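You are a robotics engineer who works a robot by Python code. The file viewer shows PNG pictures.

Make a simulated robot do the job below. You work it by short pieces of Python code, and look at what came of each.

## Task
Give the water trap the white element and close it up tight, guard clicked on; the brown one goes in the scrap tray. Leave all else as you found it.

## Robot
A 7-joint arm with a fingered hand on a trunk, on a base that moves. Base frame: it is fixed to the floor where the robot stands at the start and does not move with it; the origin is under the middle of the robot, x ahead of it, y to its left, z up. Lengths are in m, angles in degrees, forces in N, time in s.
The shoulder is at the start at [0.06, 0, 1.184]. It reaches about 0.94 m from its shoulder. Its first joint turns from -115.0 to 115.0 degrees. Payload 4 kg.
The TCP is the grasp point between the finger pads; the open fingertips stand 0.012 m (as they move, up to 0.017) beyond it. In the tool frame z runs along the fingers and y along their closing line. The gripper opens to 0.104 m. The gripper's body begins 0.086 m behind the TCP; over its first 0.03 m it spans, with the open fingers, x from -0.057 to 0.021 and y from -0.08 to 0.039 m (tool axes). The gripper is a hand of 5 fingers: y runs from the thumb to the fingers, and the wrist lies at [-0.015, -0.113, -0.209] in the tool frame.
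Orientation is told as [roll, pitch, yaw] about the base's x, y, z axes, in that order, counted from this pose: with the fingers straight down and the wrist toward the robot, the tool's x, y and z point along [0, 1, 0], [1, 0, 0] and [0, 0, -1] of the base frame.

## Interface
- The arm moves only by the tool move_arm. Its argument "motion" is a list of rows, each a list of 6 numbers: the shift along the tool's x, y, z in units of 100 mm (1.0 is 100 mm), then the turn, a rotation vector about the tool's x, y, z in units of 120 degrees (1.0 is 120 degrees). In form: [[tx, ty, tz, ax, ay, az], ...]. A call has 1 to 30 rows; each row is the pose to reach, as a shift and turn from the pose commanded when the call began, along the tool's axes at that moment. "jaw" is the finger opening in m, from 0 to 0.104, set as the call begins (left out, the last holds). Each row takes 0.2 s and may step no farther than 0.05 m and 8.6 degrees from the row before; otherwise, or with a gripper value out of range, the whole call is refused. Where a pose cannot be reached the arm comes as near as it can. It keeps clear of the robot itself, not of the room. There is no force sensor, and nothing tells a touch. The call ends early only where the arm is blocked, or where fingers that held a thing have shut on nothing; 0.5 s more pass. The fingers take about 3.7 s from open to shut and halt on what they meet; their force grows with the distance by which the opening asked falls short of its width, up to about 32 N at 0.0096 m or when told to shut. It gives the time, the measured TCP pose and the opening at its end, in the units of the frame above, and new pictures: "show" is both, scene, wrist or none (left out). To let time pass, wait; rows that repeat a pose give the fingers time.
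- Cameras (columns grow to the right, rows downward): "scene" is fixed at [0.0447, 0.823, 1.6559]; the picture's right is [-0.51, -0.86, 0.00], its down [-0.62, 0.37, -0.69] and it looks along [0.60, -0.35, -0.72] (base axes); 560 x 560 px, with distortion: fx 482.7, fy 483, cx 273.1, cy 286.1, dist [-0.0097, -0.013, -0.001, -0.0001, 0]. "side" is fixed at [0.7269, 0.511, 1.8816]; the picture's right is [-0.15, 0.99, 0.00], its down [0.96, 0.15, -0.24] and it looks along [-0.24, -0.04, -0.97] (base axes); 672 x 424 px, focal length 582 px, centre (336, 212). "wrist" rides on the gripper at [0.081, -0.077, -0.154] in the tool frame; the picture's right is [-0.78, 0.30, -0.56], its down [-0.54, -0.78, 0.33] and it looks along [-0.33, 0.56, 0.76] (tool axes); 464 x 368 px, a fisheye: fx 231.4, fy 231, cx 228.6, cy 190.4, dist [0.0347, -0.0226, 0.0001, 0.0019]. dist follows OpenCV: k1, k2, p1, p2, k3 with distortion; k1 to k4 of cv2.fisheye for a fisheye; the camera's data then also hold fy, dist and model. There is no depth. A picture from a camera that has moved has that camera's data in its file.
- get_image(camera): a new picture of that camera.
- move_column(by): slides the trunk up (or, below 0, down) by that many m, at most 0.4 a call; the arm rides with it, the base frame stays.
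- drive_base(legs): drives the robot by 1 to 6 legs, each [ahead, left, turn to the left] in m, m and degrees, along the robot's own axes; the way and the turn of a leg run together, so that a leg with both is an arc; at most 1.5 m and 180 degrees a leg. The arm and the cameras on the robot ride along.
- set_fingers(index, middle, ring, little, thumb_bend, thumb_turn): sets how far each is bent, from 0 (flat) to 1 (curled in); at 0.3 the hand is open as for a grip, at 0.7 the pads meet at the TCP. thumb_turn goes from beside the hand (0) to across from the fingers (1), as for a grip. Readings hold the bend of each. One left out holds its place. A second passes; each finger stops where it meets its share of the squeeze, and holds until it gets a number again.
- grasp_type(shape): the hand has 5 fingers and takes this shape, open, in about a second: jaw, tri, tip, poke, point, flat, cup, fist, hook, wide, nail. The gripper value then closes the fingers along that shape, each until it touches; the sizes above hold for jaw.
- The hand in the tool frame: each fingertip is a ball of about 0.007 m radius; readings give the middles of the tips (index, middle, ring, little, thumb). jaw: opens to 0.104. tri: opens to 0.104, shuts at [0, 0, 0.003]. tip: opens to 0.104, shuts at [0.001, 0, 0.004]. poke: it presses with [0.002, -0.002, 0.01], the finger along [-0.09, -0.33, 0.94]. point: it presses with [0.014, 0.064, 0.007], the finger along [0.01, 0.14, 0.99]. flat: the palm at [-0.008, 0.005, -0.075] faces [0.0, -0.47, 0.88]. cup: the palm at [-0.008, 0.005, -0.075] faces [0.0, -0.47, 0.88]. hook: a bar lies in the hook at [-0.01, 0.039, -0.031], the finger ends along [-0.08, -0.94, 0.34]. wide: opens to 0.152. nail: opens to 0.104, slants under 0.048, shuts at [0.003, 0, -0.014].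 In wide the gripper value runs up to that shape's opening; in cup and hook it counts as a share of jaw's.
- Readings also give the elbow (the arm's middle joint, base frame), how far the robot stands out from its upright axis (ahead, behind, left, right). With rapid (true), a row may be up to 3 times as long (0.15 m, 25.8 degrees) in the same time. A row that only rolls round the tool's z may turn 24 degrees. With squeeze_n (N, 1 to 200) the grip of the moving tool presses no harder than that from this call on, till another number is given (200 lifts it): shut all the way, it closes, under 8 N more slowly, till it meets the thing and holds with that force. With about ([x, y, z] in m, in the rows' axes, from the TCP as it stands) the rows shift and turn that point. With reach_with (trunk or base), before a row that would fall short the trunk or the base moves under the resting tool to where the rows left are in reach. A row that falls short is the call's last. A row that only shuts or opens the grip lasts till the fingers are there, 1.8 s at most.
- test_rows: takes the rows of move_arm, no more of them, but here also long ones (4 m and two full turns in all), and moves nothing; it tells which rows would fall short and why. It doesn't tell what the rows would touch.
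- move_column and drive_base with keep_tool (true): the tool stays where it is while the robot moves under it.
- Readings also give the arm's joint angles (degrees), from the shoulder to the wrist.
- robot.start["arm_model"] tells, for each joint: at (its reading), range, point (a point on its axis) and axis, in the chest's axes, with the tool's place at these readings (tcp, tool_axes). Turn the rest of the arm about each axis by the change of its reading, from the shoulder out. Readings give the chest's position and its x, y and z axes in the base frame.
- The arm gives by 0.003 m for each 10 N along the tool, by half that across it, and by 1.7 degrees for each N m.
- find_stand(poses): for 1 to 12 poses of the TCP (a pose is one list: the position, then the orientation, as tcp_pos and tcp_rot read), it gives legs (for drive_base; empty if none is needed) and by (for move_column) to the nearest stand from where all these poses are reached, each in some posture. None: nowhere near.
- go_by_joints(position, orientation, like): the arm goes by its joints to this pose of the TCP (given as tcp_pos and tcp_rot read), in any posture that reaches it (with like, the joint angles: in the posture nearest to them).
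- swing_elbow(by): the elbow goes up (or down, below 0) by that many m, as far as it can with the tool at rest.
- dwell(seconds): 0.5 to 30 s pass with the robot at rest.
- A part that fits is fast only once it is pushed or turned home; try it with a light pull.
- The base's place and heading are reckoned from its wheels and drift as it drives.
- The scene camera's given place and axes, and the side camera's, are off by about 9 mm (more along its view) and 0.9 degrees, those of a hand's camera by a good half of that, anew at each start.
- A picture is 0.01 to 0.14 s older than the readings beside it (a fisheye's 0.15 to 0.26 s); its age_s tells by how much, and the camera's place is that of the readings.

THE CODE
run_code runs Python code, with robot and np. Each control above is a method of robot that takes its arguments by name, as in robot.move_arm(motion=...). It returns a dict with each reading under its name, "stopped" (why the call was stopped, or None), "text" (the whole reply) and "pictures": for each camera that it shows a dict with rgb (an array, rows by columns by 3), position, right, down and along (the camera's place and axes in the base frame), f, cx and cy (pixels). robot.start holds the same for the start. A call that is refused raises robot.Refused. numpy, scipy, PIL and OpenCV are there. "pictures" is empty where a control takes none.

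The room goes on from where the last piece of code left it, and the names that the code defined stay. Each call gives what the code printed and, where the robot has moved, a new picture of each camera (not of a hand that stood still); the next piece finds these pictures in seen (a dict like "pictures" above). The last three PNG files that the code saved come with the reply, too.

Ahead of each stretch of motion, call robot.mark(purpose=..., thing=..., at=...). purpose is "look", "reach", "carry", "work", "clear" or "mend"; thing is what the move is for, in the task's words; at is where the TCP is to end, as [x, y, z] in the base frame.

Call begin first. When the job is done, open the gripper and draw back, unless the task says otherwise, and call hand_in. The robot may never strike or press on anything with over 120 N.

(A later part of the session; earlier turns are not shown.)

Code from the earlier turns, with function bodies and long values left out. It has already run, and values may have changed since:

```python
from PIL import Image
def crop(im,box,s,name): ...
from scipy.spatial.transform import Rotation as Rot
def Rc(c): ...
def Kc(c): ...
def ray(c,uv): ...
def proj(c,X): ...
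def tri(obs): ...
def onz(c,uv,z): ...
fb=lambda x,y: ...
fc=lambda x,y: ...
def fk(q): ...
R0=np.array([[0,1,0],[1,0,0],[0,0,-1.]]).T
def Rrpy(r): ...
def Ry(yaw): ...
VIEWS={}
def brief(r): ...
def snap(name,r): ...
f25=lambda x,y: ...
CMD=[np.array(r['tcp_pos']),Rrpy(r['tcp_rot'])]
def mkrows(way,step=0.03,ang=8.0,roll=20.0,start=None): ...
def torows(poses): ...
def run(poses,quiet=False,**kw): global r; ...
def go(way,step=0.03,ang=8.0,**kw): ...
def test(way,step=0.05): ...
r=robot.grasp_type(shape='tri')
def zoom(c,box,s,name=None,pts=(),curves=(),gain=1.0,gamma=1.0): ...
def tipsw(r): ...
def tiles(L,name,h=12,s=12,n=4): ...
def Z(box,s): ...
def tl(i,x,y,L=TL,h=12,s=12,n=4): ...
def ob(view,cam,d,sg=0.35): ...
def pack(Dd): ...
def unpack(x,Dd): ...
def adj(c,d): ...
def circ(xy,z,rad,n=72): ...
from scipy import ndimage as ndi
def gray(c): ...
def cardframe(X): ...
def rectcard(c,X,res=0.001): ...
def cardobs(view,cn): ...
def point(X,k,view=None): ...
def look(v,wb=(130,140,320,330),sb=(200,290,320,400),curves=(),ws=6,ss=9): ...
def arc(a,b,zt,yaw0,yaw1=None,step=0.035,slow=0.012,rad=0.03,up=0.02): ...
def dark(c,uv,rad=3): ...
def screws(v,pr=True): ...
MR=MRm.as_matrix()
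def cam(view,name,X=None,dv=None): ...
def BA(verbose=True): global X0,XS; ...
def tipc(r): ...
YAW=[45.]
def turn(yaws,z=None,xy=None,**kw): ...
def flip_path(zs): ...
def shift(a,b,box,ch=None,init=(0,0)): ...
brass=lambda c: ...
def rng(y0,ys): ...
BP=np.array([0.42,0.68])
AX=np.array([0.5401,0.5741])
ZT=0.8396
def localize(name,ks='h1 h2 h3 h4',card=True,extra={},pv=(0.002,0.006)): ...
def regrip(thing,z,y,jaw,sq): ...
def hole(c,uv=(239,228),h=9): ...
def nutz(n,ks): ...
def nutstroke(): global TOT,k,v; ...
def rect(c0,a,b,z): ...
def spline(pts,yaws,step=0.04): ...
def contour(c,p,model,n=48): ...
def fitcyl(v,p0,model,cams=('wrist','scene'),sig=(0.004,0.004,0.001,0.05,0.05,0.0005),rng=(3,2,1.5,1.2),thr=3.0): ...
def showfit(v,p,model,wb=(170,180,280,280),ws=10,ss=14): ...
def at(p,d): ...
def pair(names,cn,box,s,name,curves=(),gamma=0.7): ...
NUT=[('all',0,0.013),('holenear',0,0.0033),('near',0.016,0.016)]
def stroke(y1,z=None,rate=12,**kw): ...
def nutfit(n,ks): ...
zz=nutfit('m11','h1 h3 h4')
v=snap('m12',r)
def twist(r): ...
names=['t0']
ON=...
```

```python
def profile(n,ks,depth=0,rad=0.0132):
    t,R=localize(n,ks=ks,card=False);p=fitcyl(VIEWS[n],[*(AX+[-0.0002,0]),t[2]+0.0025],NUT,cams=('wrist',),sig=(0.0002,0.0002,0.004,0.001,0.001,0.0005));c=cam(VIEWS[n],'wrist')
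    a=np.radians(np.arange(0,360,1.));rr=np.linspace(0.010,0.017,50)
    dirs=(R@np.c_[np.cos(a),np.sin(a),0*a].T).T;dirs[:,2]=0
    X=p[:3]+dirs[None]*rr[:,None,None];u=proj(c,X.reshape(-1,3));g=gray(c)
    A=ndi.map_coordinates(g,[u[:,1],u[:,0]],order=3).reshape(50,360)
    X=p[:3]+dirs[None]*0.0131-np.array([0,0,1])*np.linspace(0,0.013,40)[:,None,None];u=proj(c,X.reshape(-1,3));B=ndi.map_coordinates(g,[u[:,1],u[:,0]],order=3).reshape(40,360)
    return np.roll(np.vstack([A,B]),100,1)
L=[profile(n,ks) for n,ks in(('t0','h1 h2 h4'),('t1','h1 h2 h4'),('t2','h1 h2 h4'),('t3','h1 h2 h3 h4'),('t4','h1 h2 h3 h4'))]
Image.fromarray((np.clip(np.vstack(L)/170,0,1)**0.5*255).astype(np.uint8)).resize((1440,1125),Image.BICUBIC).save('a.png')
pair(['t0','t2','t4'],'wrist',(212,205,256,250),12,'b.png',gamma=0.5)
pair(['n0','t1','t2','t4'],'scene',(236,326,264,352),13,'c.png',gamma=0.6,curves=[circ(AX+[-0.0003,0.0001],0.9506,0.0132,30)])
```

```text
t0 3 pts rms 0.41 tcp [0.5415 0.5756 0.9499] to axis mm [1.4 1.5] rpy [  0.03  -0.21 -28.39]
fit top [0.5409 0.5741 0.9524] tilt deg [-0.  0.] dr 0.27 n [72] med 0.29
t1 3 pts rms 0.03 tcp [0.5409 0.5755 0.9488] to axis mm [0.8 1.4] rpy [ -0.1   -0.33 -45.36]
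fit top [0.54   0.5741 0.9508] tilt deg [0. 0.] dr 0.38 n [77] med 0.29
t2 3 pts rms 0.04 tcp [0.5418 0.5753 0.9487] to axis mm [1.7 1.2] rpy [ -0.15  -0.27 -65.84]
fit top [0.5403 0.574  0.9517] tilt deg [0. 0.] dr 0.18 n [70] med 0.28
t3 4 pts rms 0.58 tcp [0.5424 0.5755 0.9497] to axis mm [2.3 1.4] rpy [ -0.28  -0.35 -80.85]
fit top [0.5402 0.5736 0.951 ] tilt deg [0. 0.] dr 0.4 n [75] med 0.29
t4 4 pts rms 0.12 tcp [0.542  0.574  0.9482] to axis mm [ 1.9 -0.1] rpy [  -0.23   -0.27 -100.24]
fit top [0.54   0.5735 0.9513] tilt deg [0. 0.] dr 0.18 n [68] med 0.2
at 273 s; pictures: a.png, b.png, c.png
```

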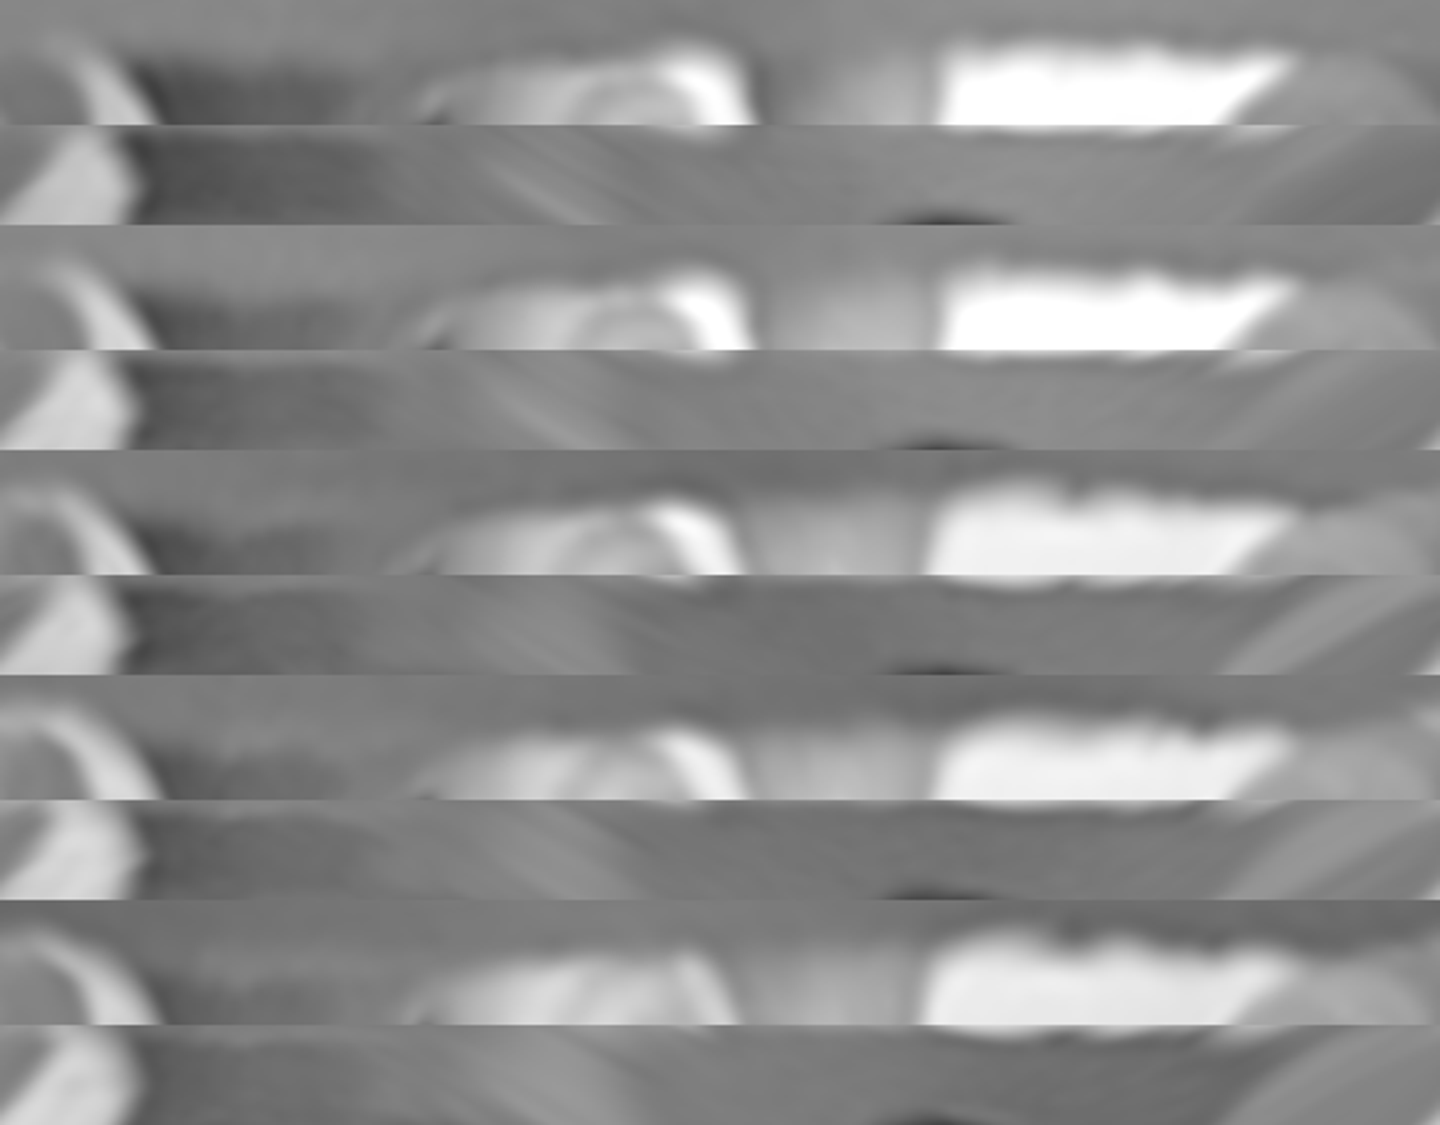

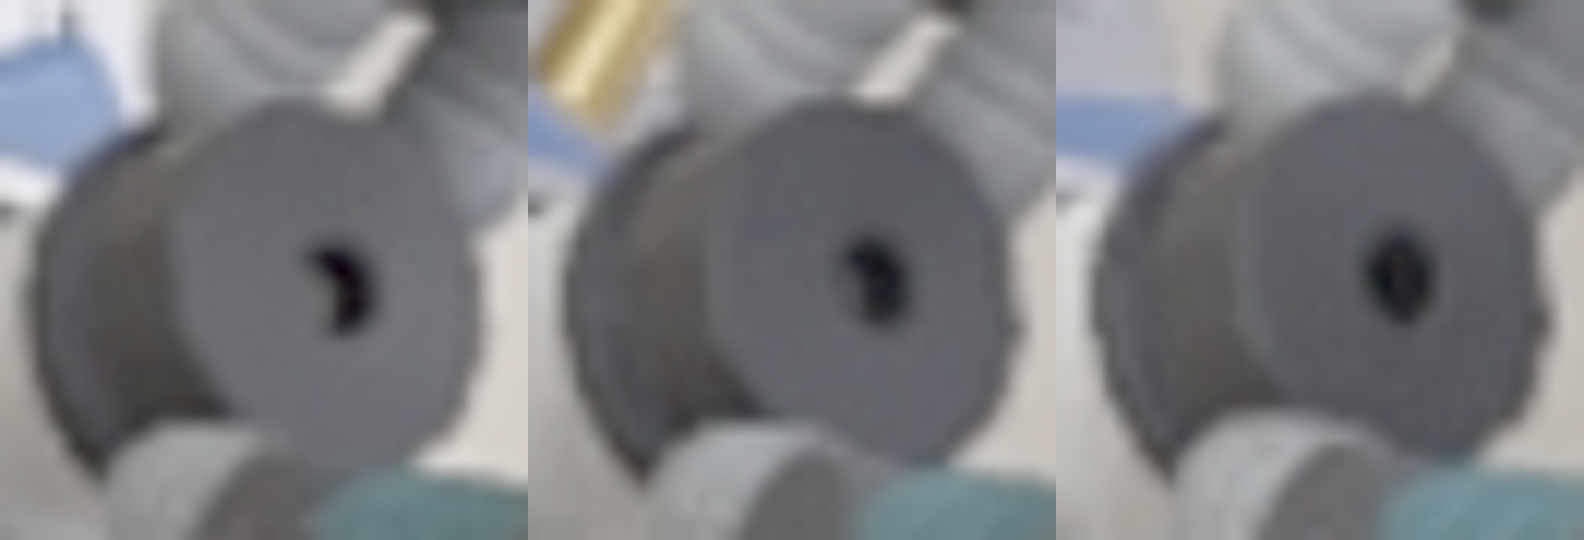

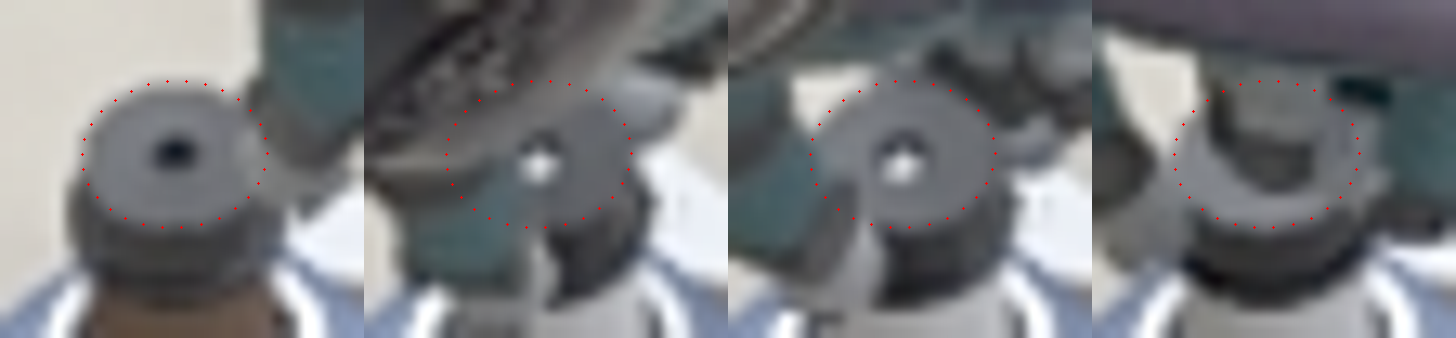

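```python
pair(['m12','t0','t1'],'wrist',(212,170,280,285),7,'a.png',gamma=0.7)
pair(['t2','t3','t4'],'wrist',(212,170,280,285),7,'b.png',gamma=0.7)
def edge(c,p,q):
    s=np.linspace(0,1,200);X=np.outer(1-s,p)+np.outer(s,q);im=ndi.gaussian_filter(c['rgb'].astype(float),(0.7,0.7,0))
    pr=np.stack([ndi.map_coordinates(im[...,k],[X[:,1],X[:,0]],order=3) for k in range(3)],-1);g=np.linalg.norm(np.gradient(pr,axis=0),axis=1);return X[g.argmax()]
for n in('m8','m10','m11','m12','t0','t1','t2','t3','t4'):
    c=VIEWS[n]['wrist'];print(n,twist(VIEWS[n]['r']),'index knuckle',edge(c,(227,193),(237,193))[0].round(2),'middle knuckle',edge(c,(262,206),(272,206))[0].round(2),'thumb knuckle',edge(c,(222,255),(230,255))[0].round(2),'thumb low',edge(c,(240,262),(240,272))[1].round(2),'hole',hole(c,h=4))
```

```text
m8 -0.5 index knuckle 231.82 middle knuckle 267.88 thumb knuckle 225.54 thumb low 267.93 hole [238.4592 226.7188]
m10 -0.5 index knuckle 231.82 middle knuckle 267.43 thumb knuckle 224.93 thumb low 267.73 hole [238.3695 226.7751]
m11 0.0 index knuckle 231.82 middle knuckle 267.53 thumb knuckle 224.93 thumb low 268.78 hole [238.875 226.868]
m12 0.5 index knuckle 230.92 middle knuckle 268.33 thumb knuckle 225.58 thumb low 266.92 hole [240.408  228.1127]
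t0 -0.0 index knuckle 231.02 middle knuckle 268.28 thumb knuckle 225.54 thumb low 267.03 hole [240.4835 228.0273]
t1 0.2 index knuckle 231.02 middle knuckle 268.28 thumb knuckle 222.56 thumb low 266.97 hole [239.9028 228.02  ]
t2 1.3 index knuckle 230.97 middle knuckle 268.23 thumb knuckle 226.78 thumb low 266.42 hole [240.8745 227.7417]
t3 1.3 index knuckle 230.87 middle knuckle 268.23 thumb knuckle 226.62 thumb low 266.52 hole [240.0044 227.6537]
t4 1.1 index knuckle 232.73 middle knuckle 267.33 thumb knuckle 222.0 thumb low 266.37 hole [240.1031 227.6145]
at 273 s; pictures: a.png, b.png
```

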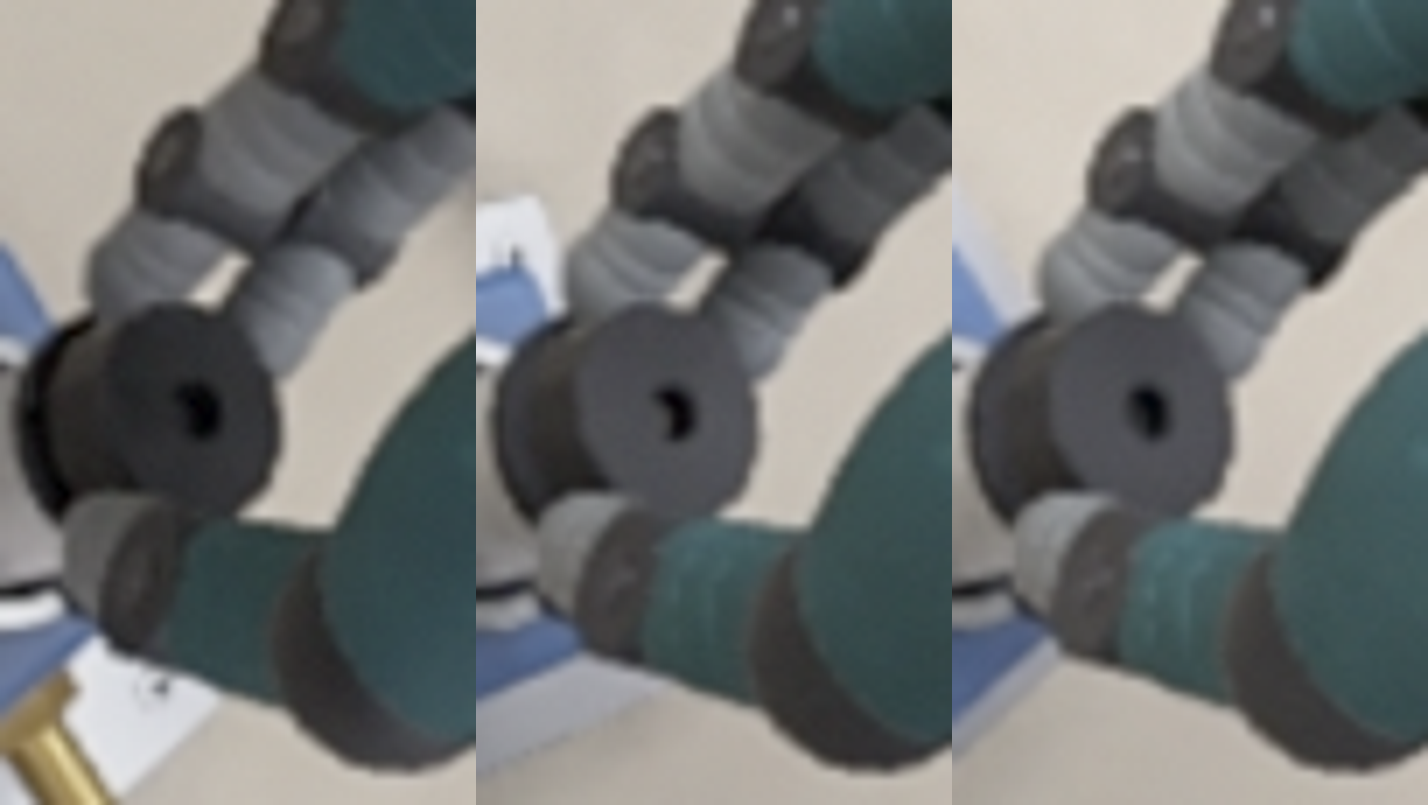

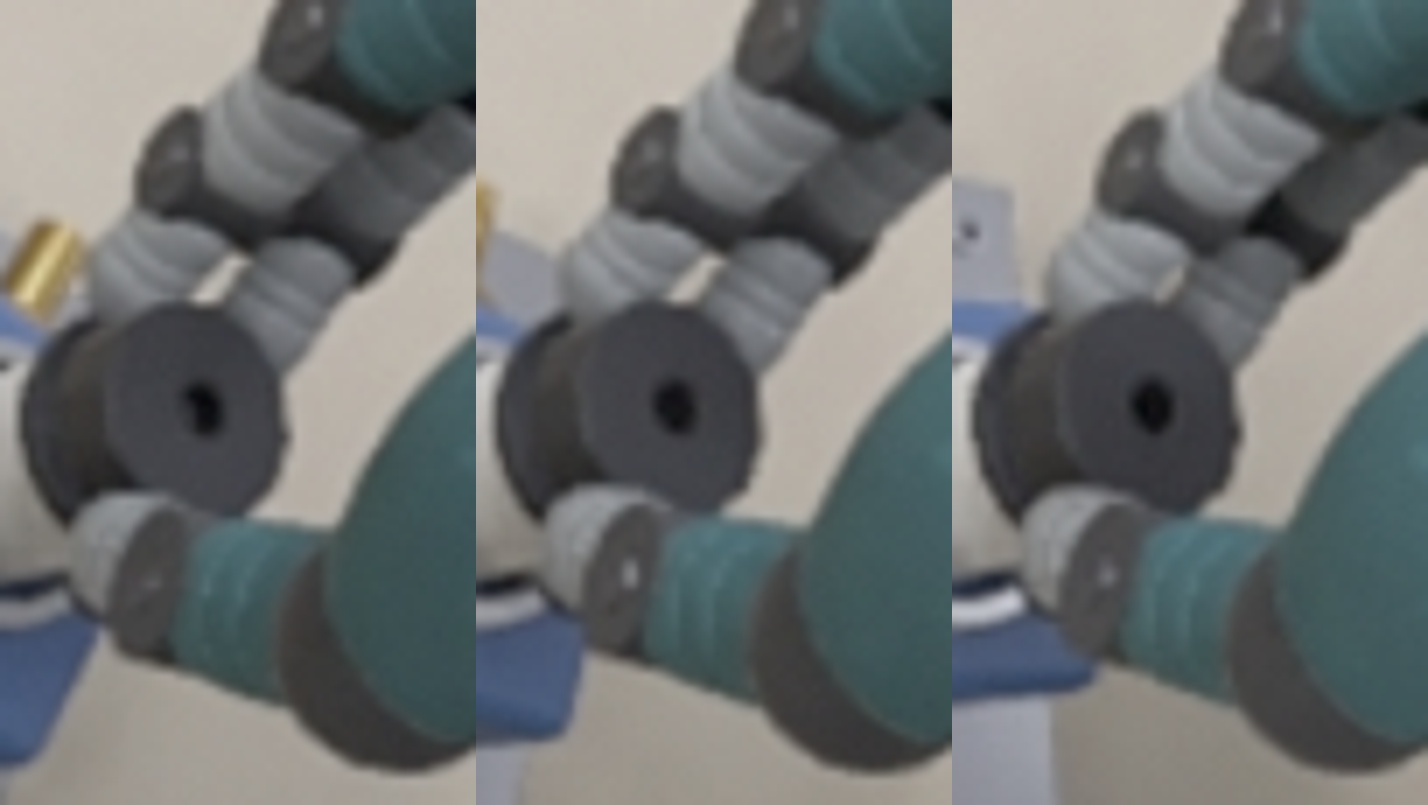

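```python
robot.mark(purpose='work',thing='black retainer (tighten)',at=[*AX.tolist(),0.9475])
y=YAW[0];turn([y-3,y-9,y-16,y-23,y-30,y-36,y-40,y-42],squeeze_n=28);ON+=42;v=snap('t5',r);print(ON,'twist',twist(r));nutfit('t5','h1 h3 h4')
def camyaw(v):return Rot.from_matrix(Rc(v['wrist'])@MR.T@R0.T).as_euler('xyz',degrees=True).round(2)
for n in('m4','m6','m8','m10','m12','t0','t1','t2','t3','t4','t5'):print(n,VIEWS[n]['r']['tcp_rot'],camyaw(VIEWS[n]))
```

```text
{'stopped': None, 'time': 274.5, 'tcp_pos': [0.541, 0.5727, 0.9474], 'tcp_rot': [0.3, -0.4, -143.5], 'finger_gap': 0.0158, 'bend': [0.65, 0.61, 1.0, 1.0, 0.62, 1.0], 'joint angles': [1.6, 48.3, 19.6, 93.5, 152.2, -79.0, -6.0]}
 tips [[0.0105, 0.0143, 0.0036], [-0.0077, 0.0183, 0.0036], [-0.0249, -0.0031, -0.0658], [-0.0373, -0.0043, -0.0696], [-0.0048, -0.0167, 0.0021]]
 err mm [ 0.9 -1.4 -0.1] deg [-0.48  0.15  0.5 ]
 tipc (array([-1.9,  1.2]), np.float64(18.1), array([0.5389, 0.5736, 0.9474]))
1529 twist 6.2
t5 3 pts rms 0.17 tcp [0.5424 0.5728 0.9492] to axis mm [ 2.3 -1.3] rpy [   0.18   -0.46 -141.58]
fit top [0.5399 0.574  0.9519] tilt deg [-0.  0.] dr 0.07 n [70] med 0.23
m4 [0.1, -0.4, -139.8] [  -0.08   -0.48 -139.72]
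m6 [-0.2, -0.4, -139.9] [  -0.2    -0.34 -139.9 ]
m8 [0.0, -0.3, -139.9] [  -0.06   -0.25 -139.87]
m10 [-0.2, -0.4, -140.3] [  -0.19   -0.38 -140.26]
m12 [0.3, -0.3, 45.1] [ 0.22 -0.35 44.97]
t0 [0.1, -0.1, -30.2] [  0.07  -0.12 -30.24]
t1 [0.1, -0.3, -48.0] [ -0.1   -0.33 -47.97]
t2 [-0.2, -0.2, -65.9] [ -0.15  -0.26 -65.99]
t3 [-0.1, -0.4, -83.9] [ -0.24  -0.3  -84.04]
t4 [-0.1, -0.3, -101.9] [  -0.21   -0.27 -101.97]
t5 [0.3, -0.4, -143.5] [   0.17   -0.4  -143.41]
at 274 s; pictures: scene, wrist, side
```

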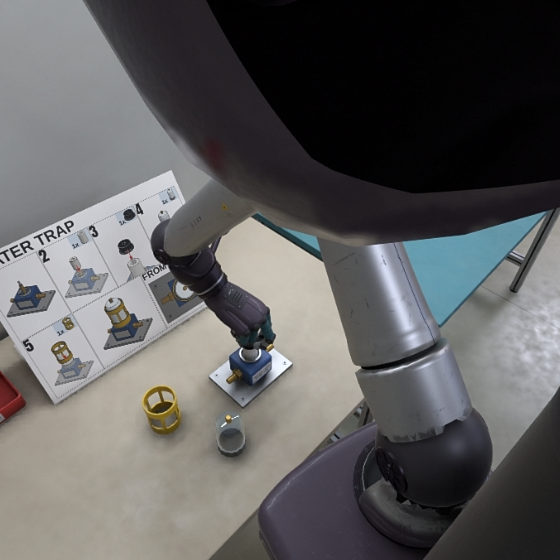

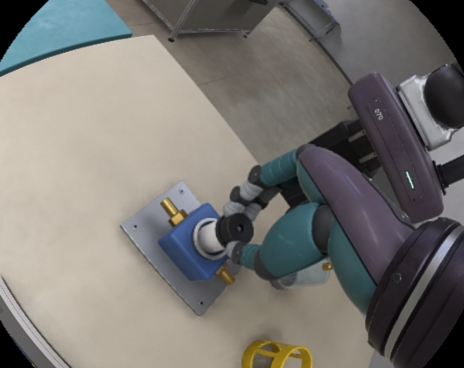

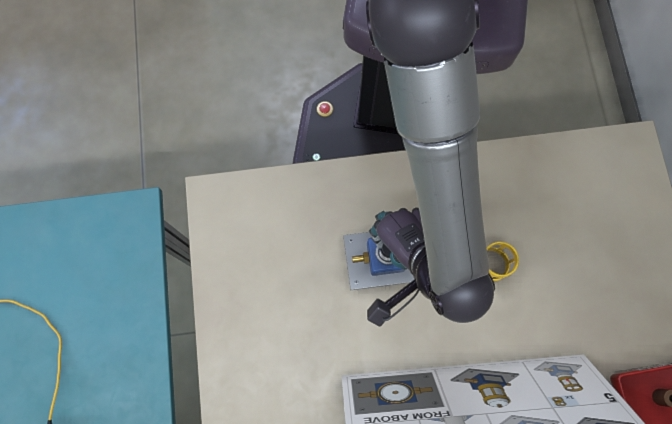

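```python
rng(-144,[-148,-152,-156,-160])
y=YAW[0];turn([y-4,y-8,y-11,y-12]);ON+=12;v=snap('t6',r);print(ON,'twist',twist(r),camyaw(v));nutfit('t6','h1 h3 h4')
pair(['t4','t5','t6'],'wrist',(212,170,280,285),7,'b.png',gamma=0.7)
```

```text
every row is in reach
{'stopped': None, 'time': 275.8, 'tcp_pos': [0.5405, 0.5731, 0.9476], 'tcp_rot': [0.1, -0.4, -155.2], 'finger_gap': 0.0151, 'bend': [0.65, 0.62, 1.0, 1.0, 0.62, 1.0], 'joint angles': [9.3, 51.1, 27.5, 91.0, 153.0, -82.6, 4.0]}
 tips [[0.0116, 0.0129, 0.0044], [-0.0099, 0.0186, 0.0033], [-0.0249, -0.0031, -0.0658], [-0.0373, -0.0043, -0.0696], [-0.0048, -0.0167, 0.0021]]
 err mm [ 0.4 -1.   0.1] deg [-0.26  0.32  0.8 ]
 tipc (array([-2.9,  1.6]), np.float64(18.4), array([0.5378, 0.5751, 0.9476]))
1541 twist 5.6 [   0.06   -0.43 -155.26]
t6 3 pts rms 0.08 tcp [0.5412 0.5732 0.9489] to axis mm [ 1.1 -0.9] rpy [   0.07   -0.46 -154.8 ]
fit top [0.5399 0.5739 0.9522] tilt deg [-0.  0.] dr -0.08 n [75] med 0.23
at 276 s; pictures: scene, wrist, side, b.png
```

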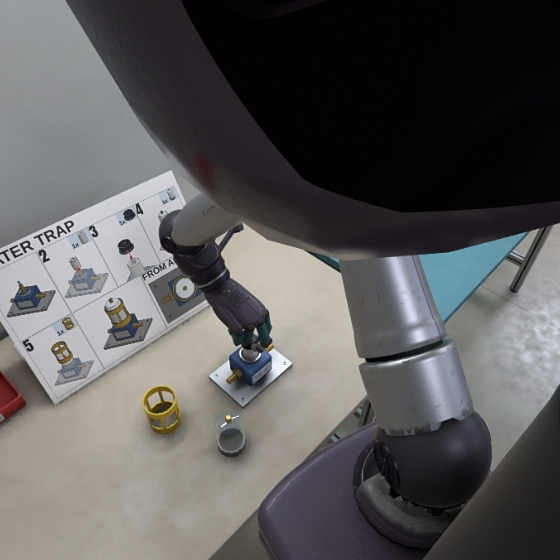

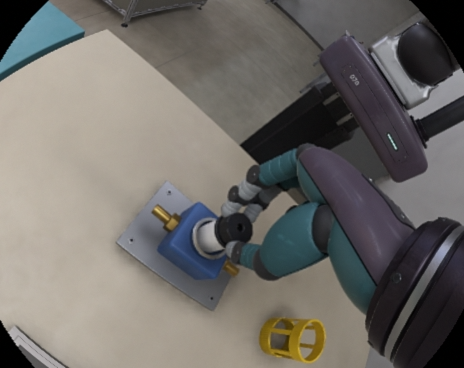

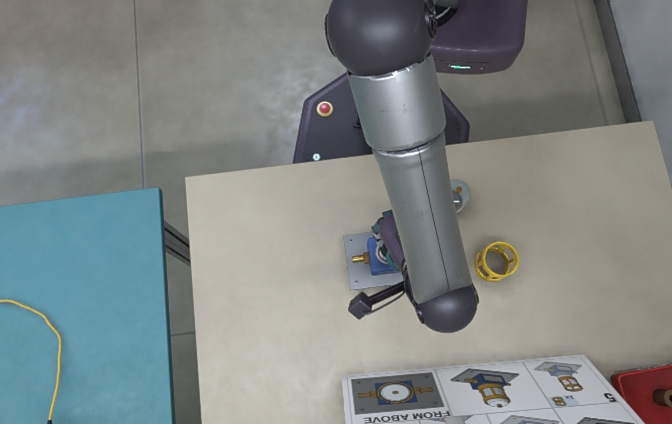

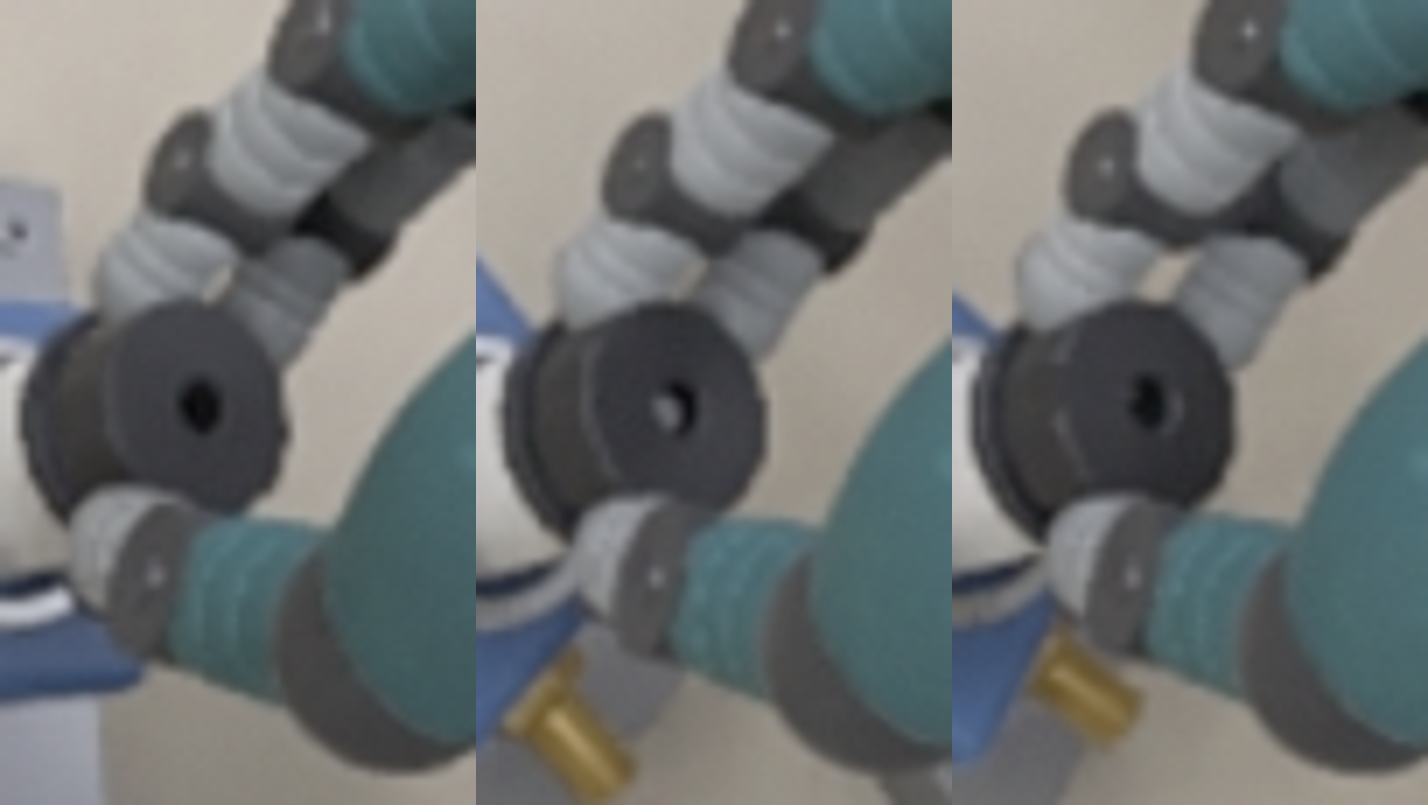

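```python
robot.mark(purpose='clear',thing='black retainer',at=[*AX.tolist(),0.985])
run([(CMD[0],CMD[1])],jaw=0.05,squeeze_n=16)
robot.mark(purpose='reach',thing='bowl',at=[*BP.tolist(),0.896])
L=[(0.9475+0.0375*i/5,-156+8*i) for i in range(1,6)]+[(0.985,y) for y in(-100,-80,-60,-40,-20,-4,5)]
run([(np.r_[AX,z],Ry(y)) for z,y in L],jaw=0.068);YAW[0]=5
v=snap('t7',r);localize('t7',ks='h1 h2 h3')
print(shift(VIEWS['n0']['scene'],v['scene'],(241,329,253,345)))
for n in('n0','t7'):fitcyl(VIEWS[n],[*(AX+[-0.0003,0.0001]),0.950],NUT,sig=(0.0002,0.0002,0.003,0.001,0.001,0.0005))
pair(['n0','t7'],'scene',(236,326,264,362),20,'a.png',gamma=0.6,curves=[circ(AX+[-0.0003,0.0001],0.9506,0.0132,30)])
pair(['n0','t7'],'wrist',(170,215,235,270),11,'b.png',gamma=0.6,curves=[circ(AX+[-0.0003,0.0001],0.9506,0.0132,30)])
```

```text
{'stopped': None, 'time': 277.4, 'tcp_pos': [0.5403, 0.5749, 0.9468], 'tcp_rot': [0.0, 0.1, -155.9], 'finger_gap': 0.0505, 'bend': [0.5, 0.51, 0.95, 0.96, 0.51, 1.0], 'joint angles': [9.5, 51.1, 27.5, 91.2, 153.3, -82.0, 4.4]}
 tips [[0.0087, 0.0316, 0.0041], [-0.0092, 0.0329, 0.0042], [-0.0236, -0.0059, -0.0557], [-0.0365, -0.0098, -0.0626], [-0.0005, -0.0329, 0.0033]]
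 err mm [ 0.2  0.8 -0.7] deg [ 0.04 -0.09  0.1 ]
{'stopped': None, 'time': 280.5, 'tcp_pos': [0.5399, 0.5745, 0.985], 'tcp_rot': [0.0, -0.2, 5.0], 'finger_gap': 0.0668, 'bend': [0.44, 0.44, 0.95, 0.96, 0.45, 0.99], 'joint angles': [36.7, 26.0, 39.3, 133.7, 37.6, -14.8, -51.5]}
 tips [[0.0094, 0.0414, 0.0036], [-0.0092, 0.0416, 0.0035], [-0.0257, -0.0071, -0.0545], [-0.0368, -0.0087, -0.0614], [0.0003, -0.0425, 0.0024]]
 err mm [-0.2  0.4  0. ] deg [ 0.02 -0.2   0.  ]
t7 20 pts rms 0.82 tcp [0.5397 0.5751 0.9849] to axis mm [-0.4  1. ] rpy [-0.14 -0.21  5.21]
(array([-0.0354, -0.3221]), 13.2)
fit top [0.5398 0.5742 0.9506] tilt deg [ 0. -0.] dr 0.23 n [76, 83] med 0.19
fit top [0.5397 0.5742 0.9503] tilt deg [-0.  0.] dr 0.15 n [81, 76] med 0.19
at 281 s; pictures: scene, wrist, side, a.png, b.png
```

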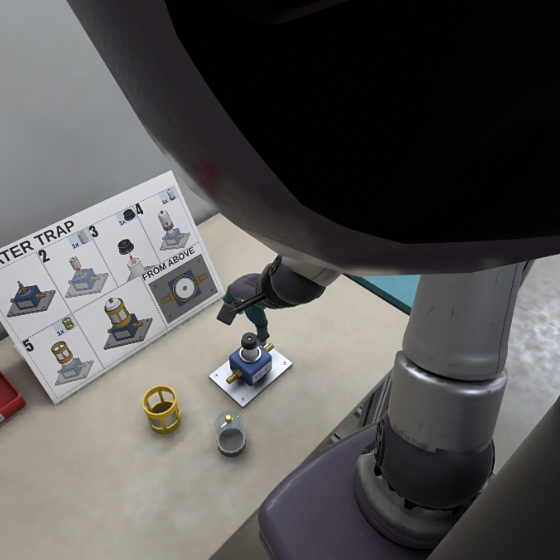

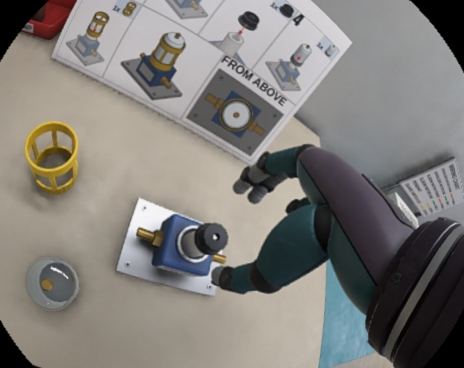

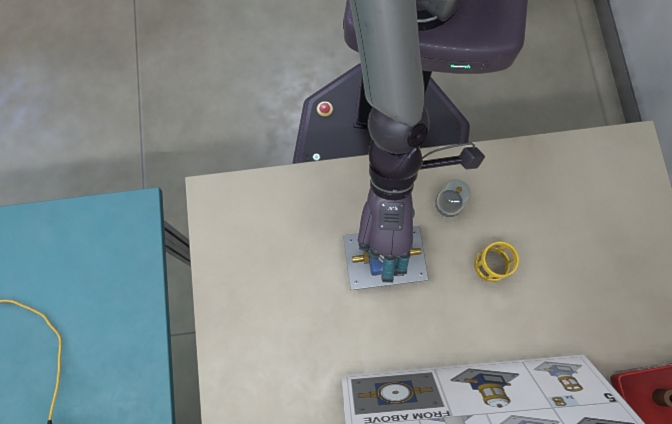

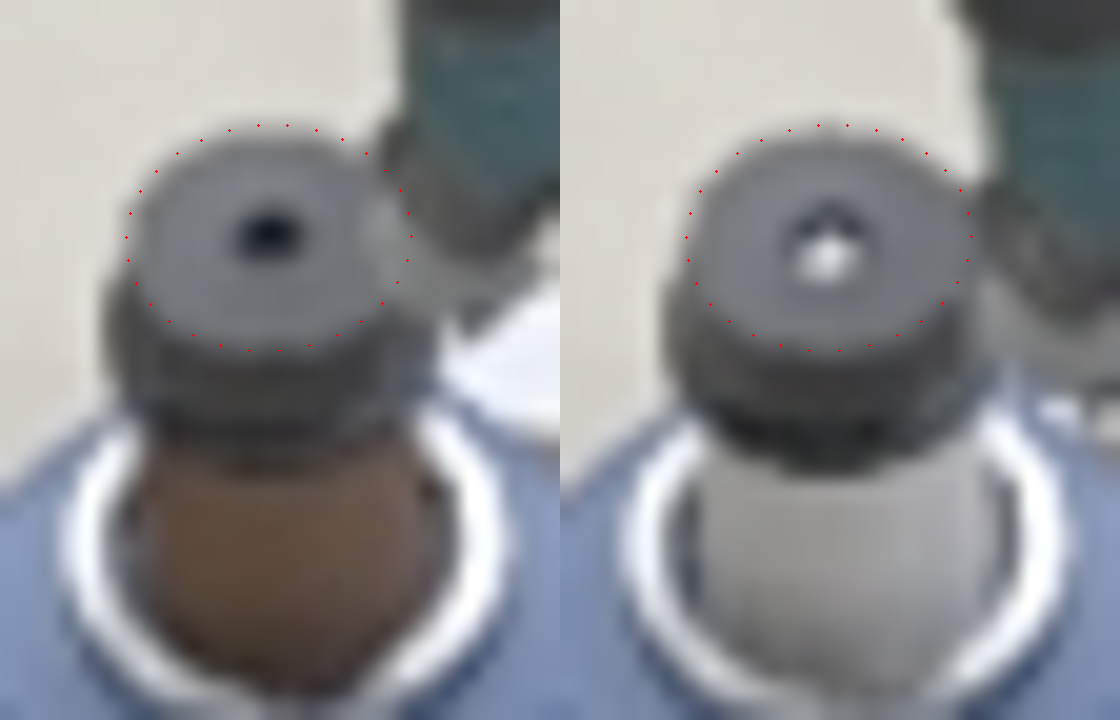

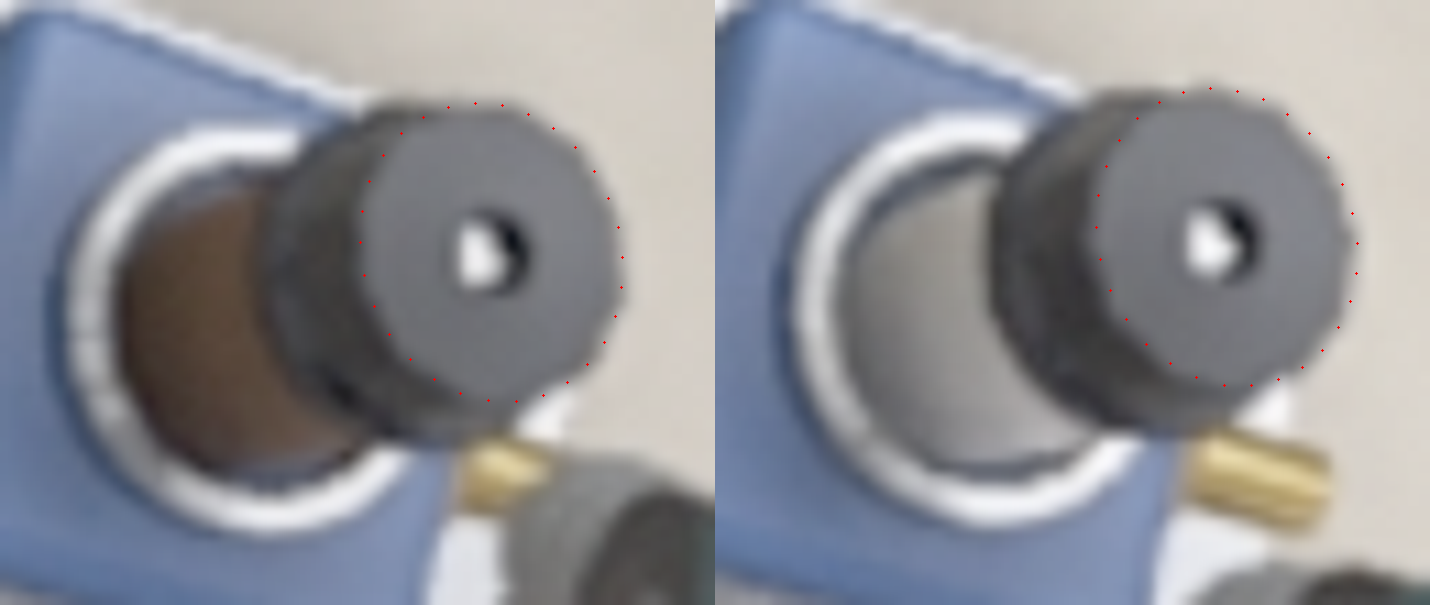

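```python
print(shift(VIEWS['n0']['scene'],v['scene'],(241,329,253,335)))
BOWL=[('hole',0,0.005),('holenear',0.011,0.005),('side',0.03,0.075,0.024),('near',0.095,0.025),('side',0.082,0.094,0.025)]
localize('b1',ks='h1 h2 h3');pref=fitcyl(VIEWS['b1'],[*AX,0.989],BOWL,sig=(0.004,0.004,0.002,0.03,0.03,0.0005));print((at(pref,0)[:2]-AX)*1000,(at(pref,0.095)[:2]-AX)*1000)
pb=fitcyl(VIEWS['w5'],[*BP,ZT+0.095],BOWL,cams=('wrist','scene','side'),sig=(0.004,0.004,0.002,0.001,0.001,0.0005))
g=np.r_[pb[:2]+[0,0.0005],0.8965]
robot.mark(purpose='reach',thing='bowl',at=g.tolist())
w=arc(CMD[0],[*g[:2],0.95],(0.985,0.95),5,74)+[([*g[:2],0.925],82),([*g[:2],0.905],88),([*g[:2],0.898],90),(g,90)]
print(robot.test_rows(motion=torows(mkrows(w)))['text'].split('\n')[0])
go(w);YAW[0]=90
v=snap('c0',r);t,R=localize('c0',ks='h1 h2',card=False)
pb=fitcyl(v,pb[:3],BOWL,cams=('wrist',),sig=(0.004,0.004,0.0005,0.001,0.001,0.0005));print('in tool frame mm',R.T@(pb[:3]-t)*1000)
showfit(v,pb,BOWL,wb=(170,170,290,290),ws=9)
```

```text
(array([-0.1389,  0.0261]), 2.0)
b1 24 pts rms 0.06 tcp [0.5397 0.5733 0.9507] to axis mm [-0.4 -0.8] rpy [ 0.05 -0.26 45.34]
fit top [0.5415 0.5743 0.9885] tilt deg [1.5 0.3] dr -0.16 n [82, 87] med 0.32
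[1.4177 0.1748] [-1.0287 -0.3422]
fit top [0.4225 0.6784 0.9344] tilt deg [ 1.4 -0. ] dr -1.78 n [72, 92, 90] med 0.37
every row is in reach
{'stopped': None, 'time': 283.7, 'tcp_pos': [0.4212, 0.6791, 0.8959], 'tcp_rot': [0.2, -0.2, 90.2], 'finger_gap': 0.0668, 'bend': [0.44, 0.44, 0.95, 0.96, 0.45, 0.99], 'joint angles': [42.7, 56.5, 48.7, 130.0, -10.4, 12.4, -88.8]}
 tips [[0.0094, 0.0414, 0.0036], [-0.0092, 0.0416, 0.0035], [-0.0257, -0.0071, -0.0545], [-0.0368, -0.0087, -0.0614], [0.0003, -0.0425, 0.0024]]
 err mm [-1.3  0.2 -0.6] deg [0.2 0.2 0.2]
c0 2 pts rms 0.01 tcp [0.4232 0.6793 0.8946] to axis mm [-116.9  105.2] rpy [ 0.12 -0.06 90.2 ]
fit top [0.4226 0.6778 0.9342] tilt deg [0. 0.] dr -0.47 n [86] med 0.41
in tool frame mm [  0.6921  -1.4363 -39.6414]
at 284 s; pictures: scene, wrist, side, a.png, b.png
```

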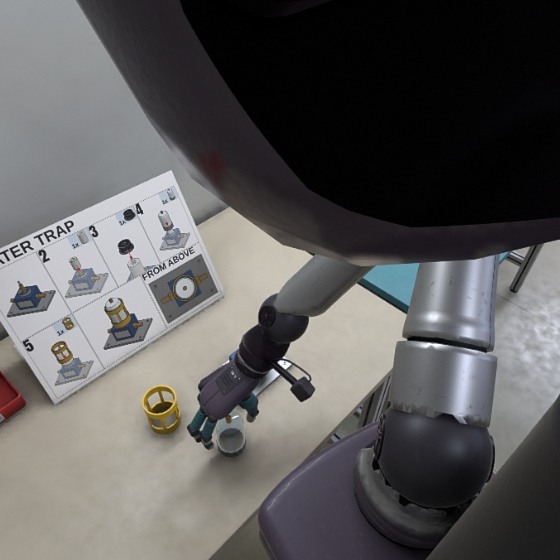

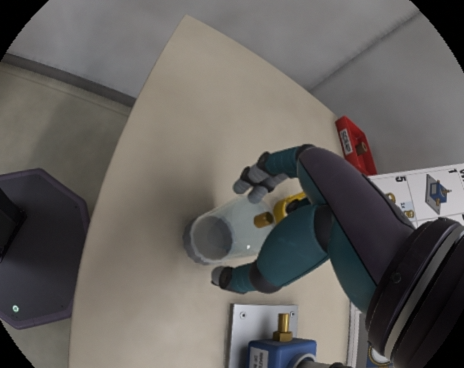

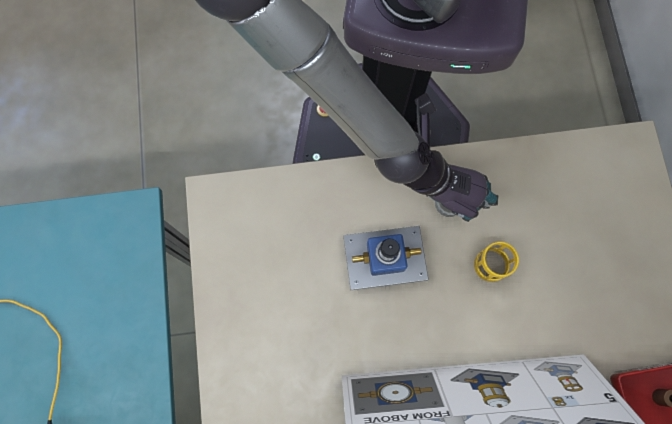

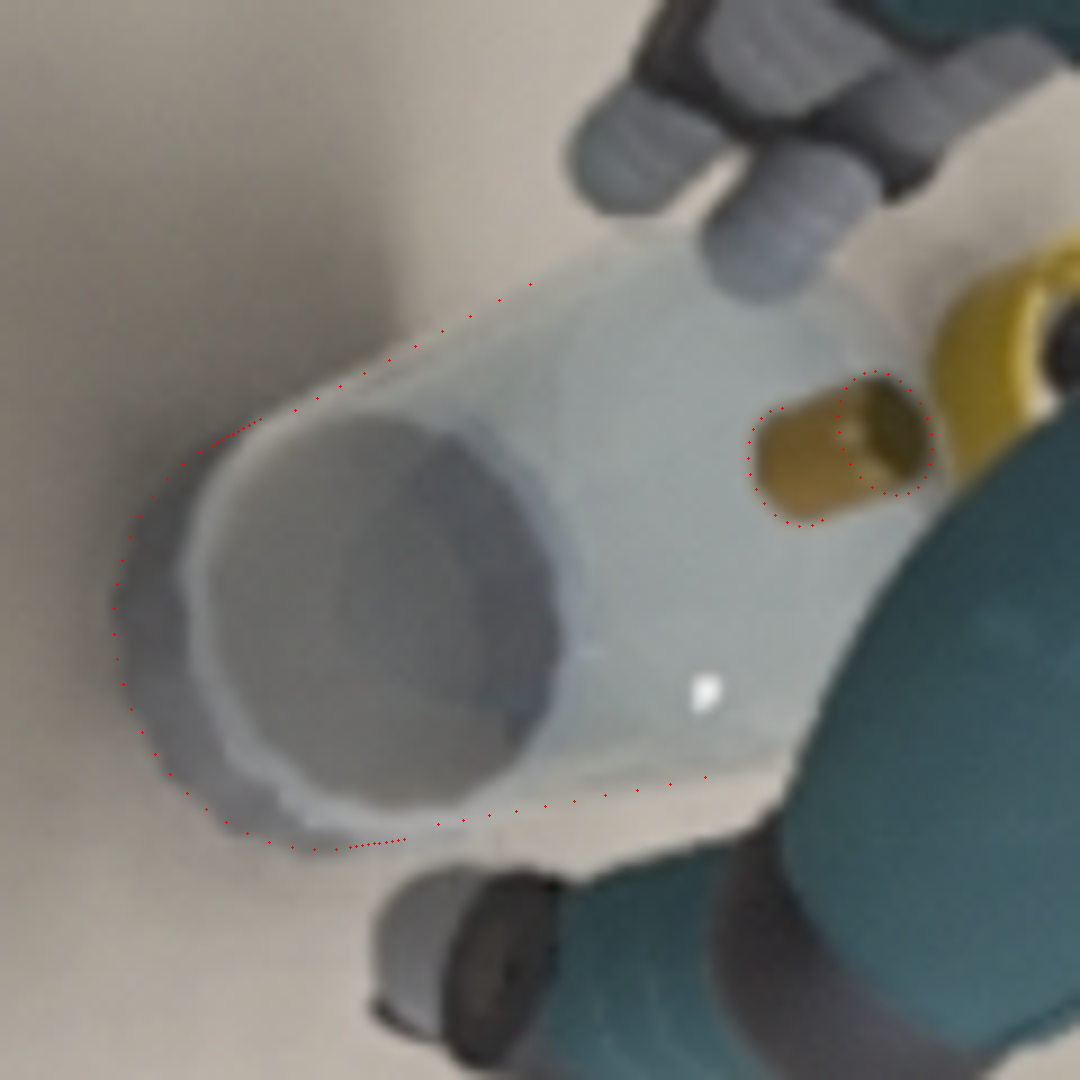

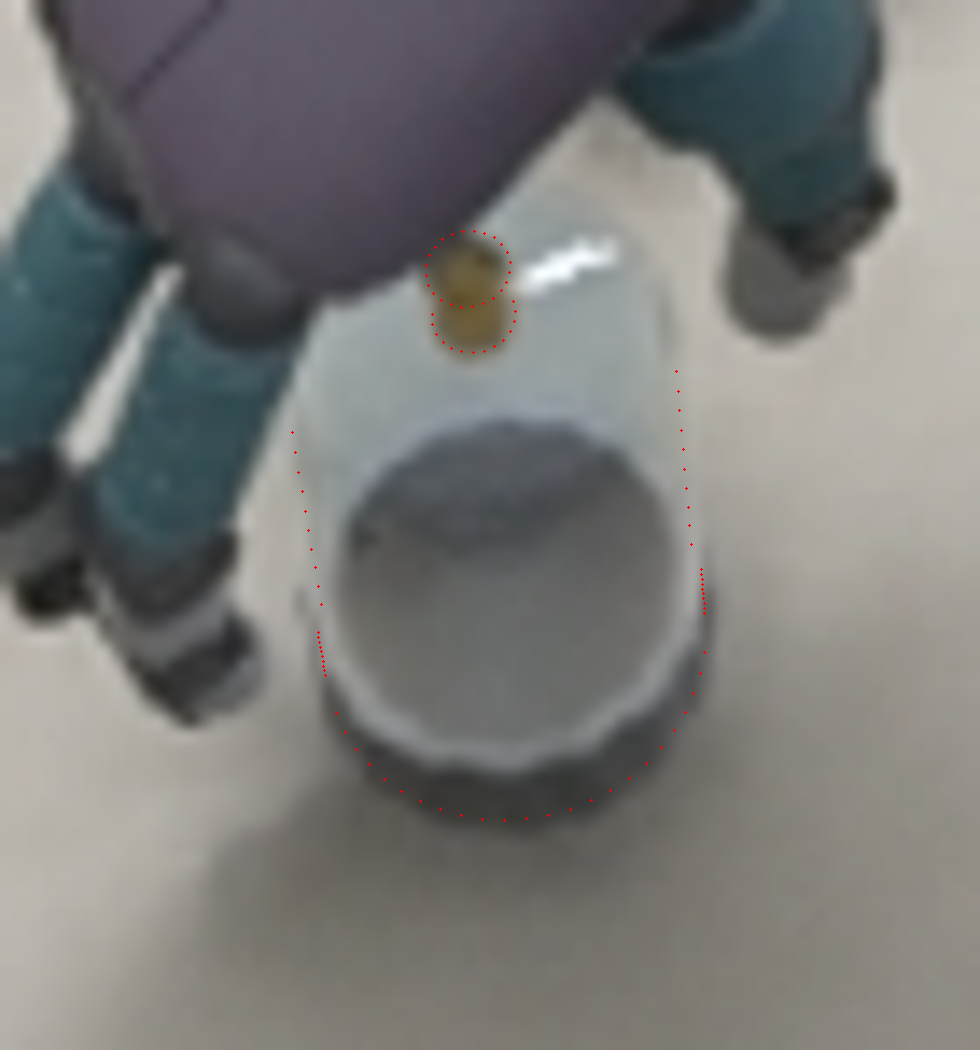

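```python
g2=g+[-0.0005,-0.0003,0]
run([(g2,CMD[1])]*6,jaw=0.0,squeeze_n=14);print(tipc(r));v=snap('c1',r)
assert 0.035<r['finger_gap']<0.048
robot.mark(purpose='carry',thing='bowl onto the head',at=[*AX.tolist(),0.955])
xy=AX+[0.0005,0.0]
w=[(CMD[0]+[0,0,0.008],90)]+arc(CMD[0],[*xy,1.018],(1.0,1.028),90,45,up=0.03,slow=0.01)+[([*xy,1.014],45),([*xy,1.013],45)]
go(w);YAW[0]=45
v=snap('c2',r);t,R=localize('c2',ks='h1 h2 h3')
BOWL=[('hole',0,0.0047),('holenear',0.011,0.0047),('side',0.03,0.075,0.024),('near',0.0945,0.025),('side',0.082,0.094,0.025)]
for cs in(('wrist',),('wrist','scene')):
    pb=fitcyl(v,t+[-0.0007,-0.0007,0.0385],BOWL,cams=cs,sig=(0.004,0.004,0.0007,0.04,0.04,0.0003));print('tool',R.T@(pb[:3]-t)*1000,'top/bottom off mm',(at(pb,0)[:2]-AX)*1000,(at(pb,0.0945)[:2]-AX)*1000)
showfit(v,pb,BOWL,wb=(160,170,290,290),ws=9)
```

```text
{'stopped': None, 'time': 286.2, 'tcp_pos': [0.422, 0.678, 0.8952], 'tcp_rot': [0.3, -0.2, 90.1], 'finger_gap': 0.042, 'bend': [0.54, 0.54, 1.0, 1.0, 0.55, 1.0], 'joint angles': [42.8, 56.4, 48.7, 130.2, -10.3, 12.3, -88.7]}
 tips [[0.0097, 0.0282, 0.0043], [-0.007, 0.0277, 0.0044], [-0.025, -0.0058, -0.064], [-0.0356, -0.0065, -0.0692], [-0.0001, -0.029, 0.0034]]
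 err mm [ 0.  -0.6 -1.3] deg [0.2 0.3 0.1]
(array([2.2, 0. ]), np.float64(29.1), array([0.4198, 0.678 , 0.8952]))
{'stopped': None, 'time': 289.4, 'tcp_pos': [0.5391, 0.574, 1.0146], 'tcp_rot': [0.1, 0.1, 44.9], 'finger_gap': 0.042, 'bend': [0.54, 0.54, 1.0, 1.0, 0.55, 1.0], 'joint angles': [62.0, 35.2, 58.9, 124.0, 6.7, 15.6, -65.9]}
 tips [[0.0093, 0.0274, 0.0044], [-0.007, 0.0277, 0.0044], [-0.0242, -0.0048, -0.0651], [-0.0364, -0.0057, -0.0713], [-0.0001, -0.029, 0.0034]]
 err mm [-1.5 -0.1  1.6] deg [ 0.    0.14 -0.1 ]
c2 22 pts rms 0.04 tcp [0.5408 0.5748 1.0142] to axis mm [0.7 0.7] rpy [ 0.17  0.07 45.  ]
fit top [0.5419 0.5739 1.053 ] tilt deg [ 1.6 -0.4] dr 0.19 n [83] med 0.23
tool [ -1.3359   0.0787 -38.8098] top/bottom off mm [ 1.768  -0.1894] [-0.9124  0.4617]
fit top [0.5417 0.5739 1.0527] tilt deg [ 1.5 -0.5] dr 0.29 n [81, 88] med 0.28
tool [ -1.2703  -0.0477 -38.574 ] top/bottom off mm [ 1.6316 -0.2321] [-0.7677  0.5352]
at 289 s; pictures: scene, wrist, side, a.png, b.png
```

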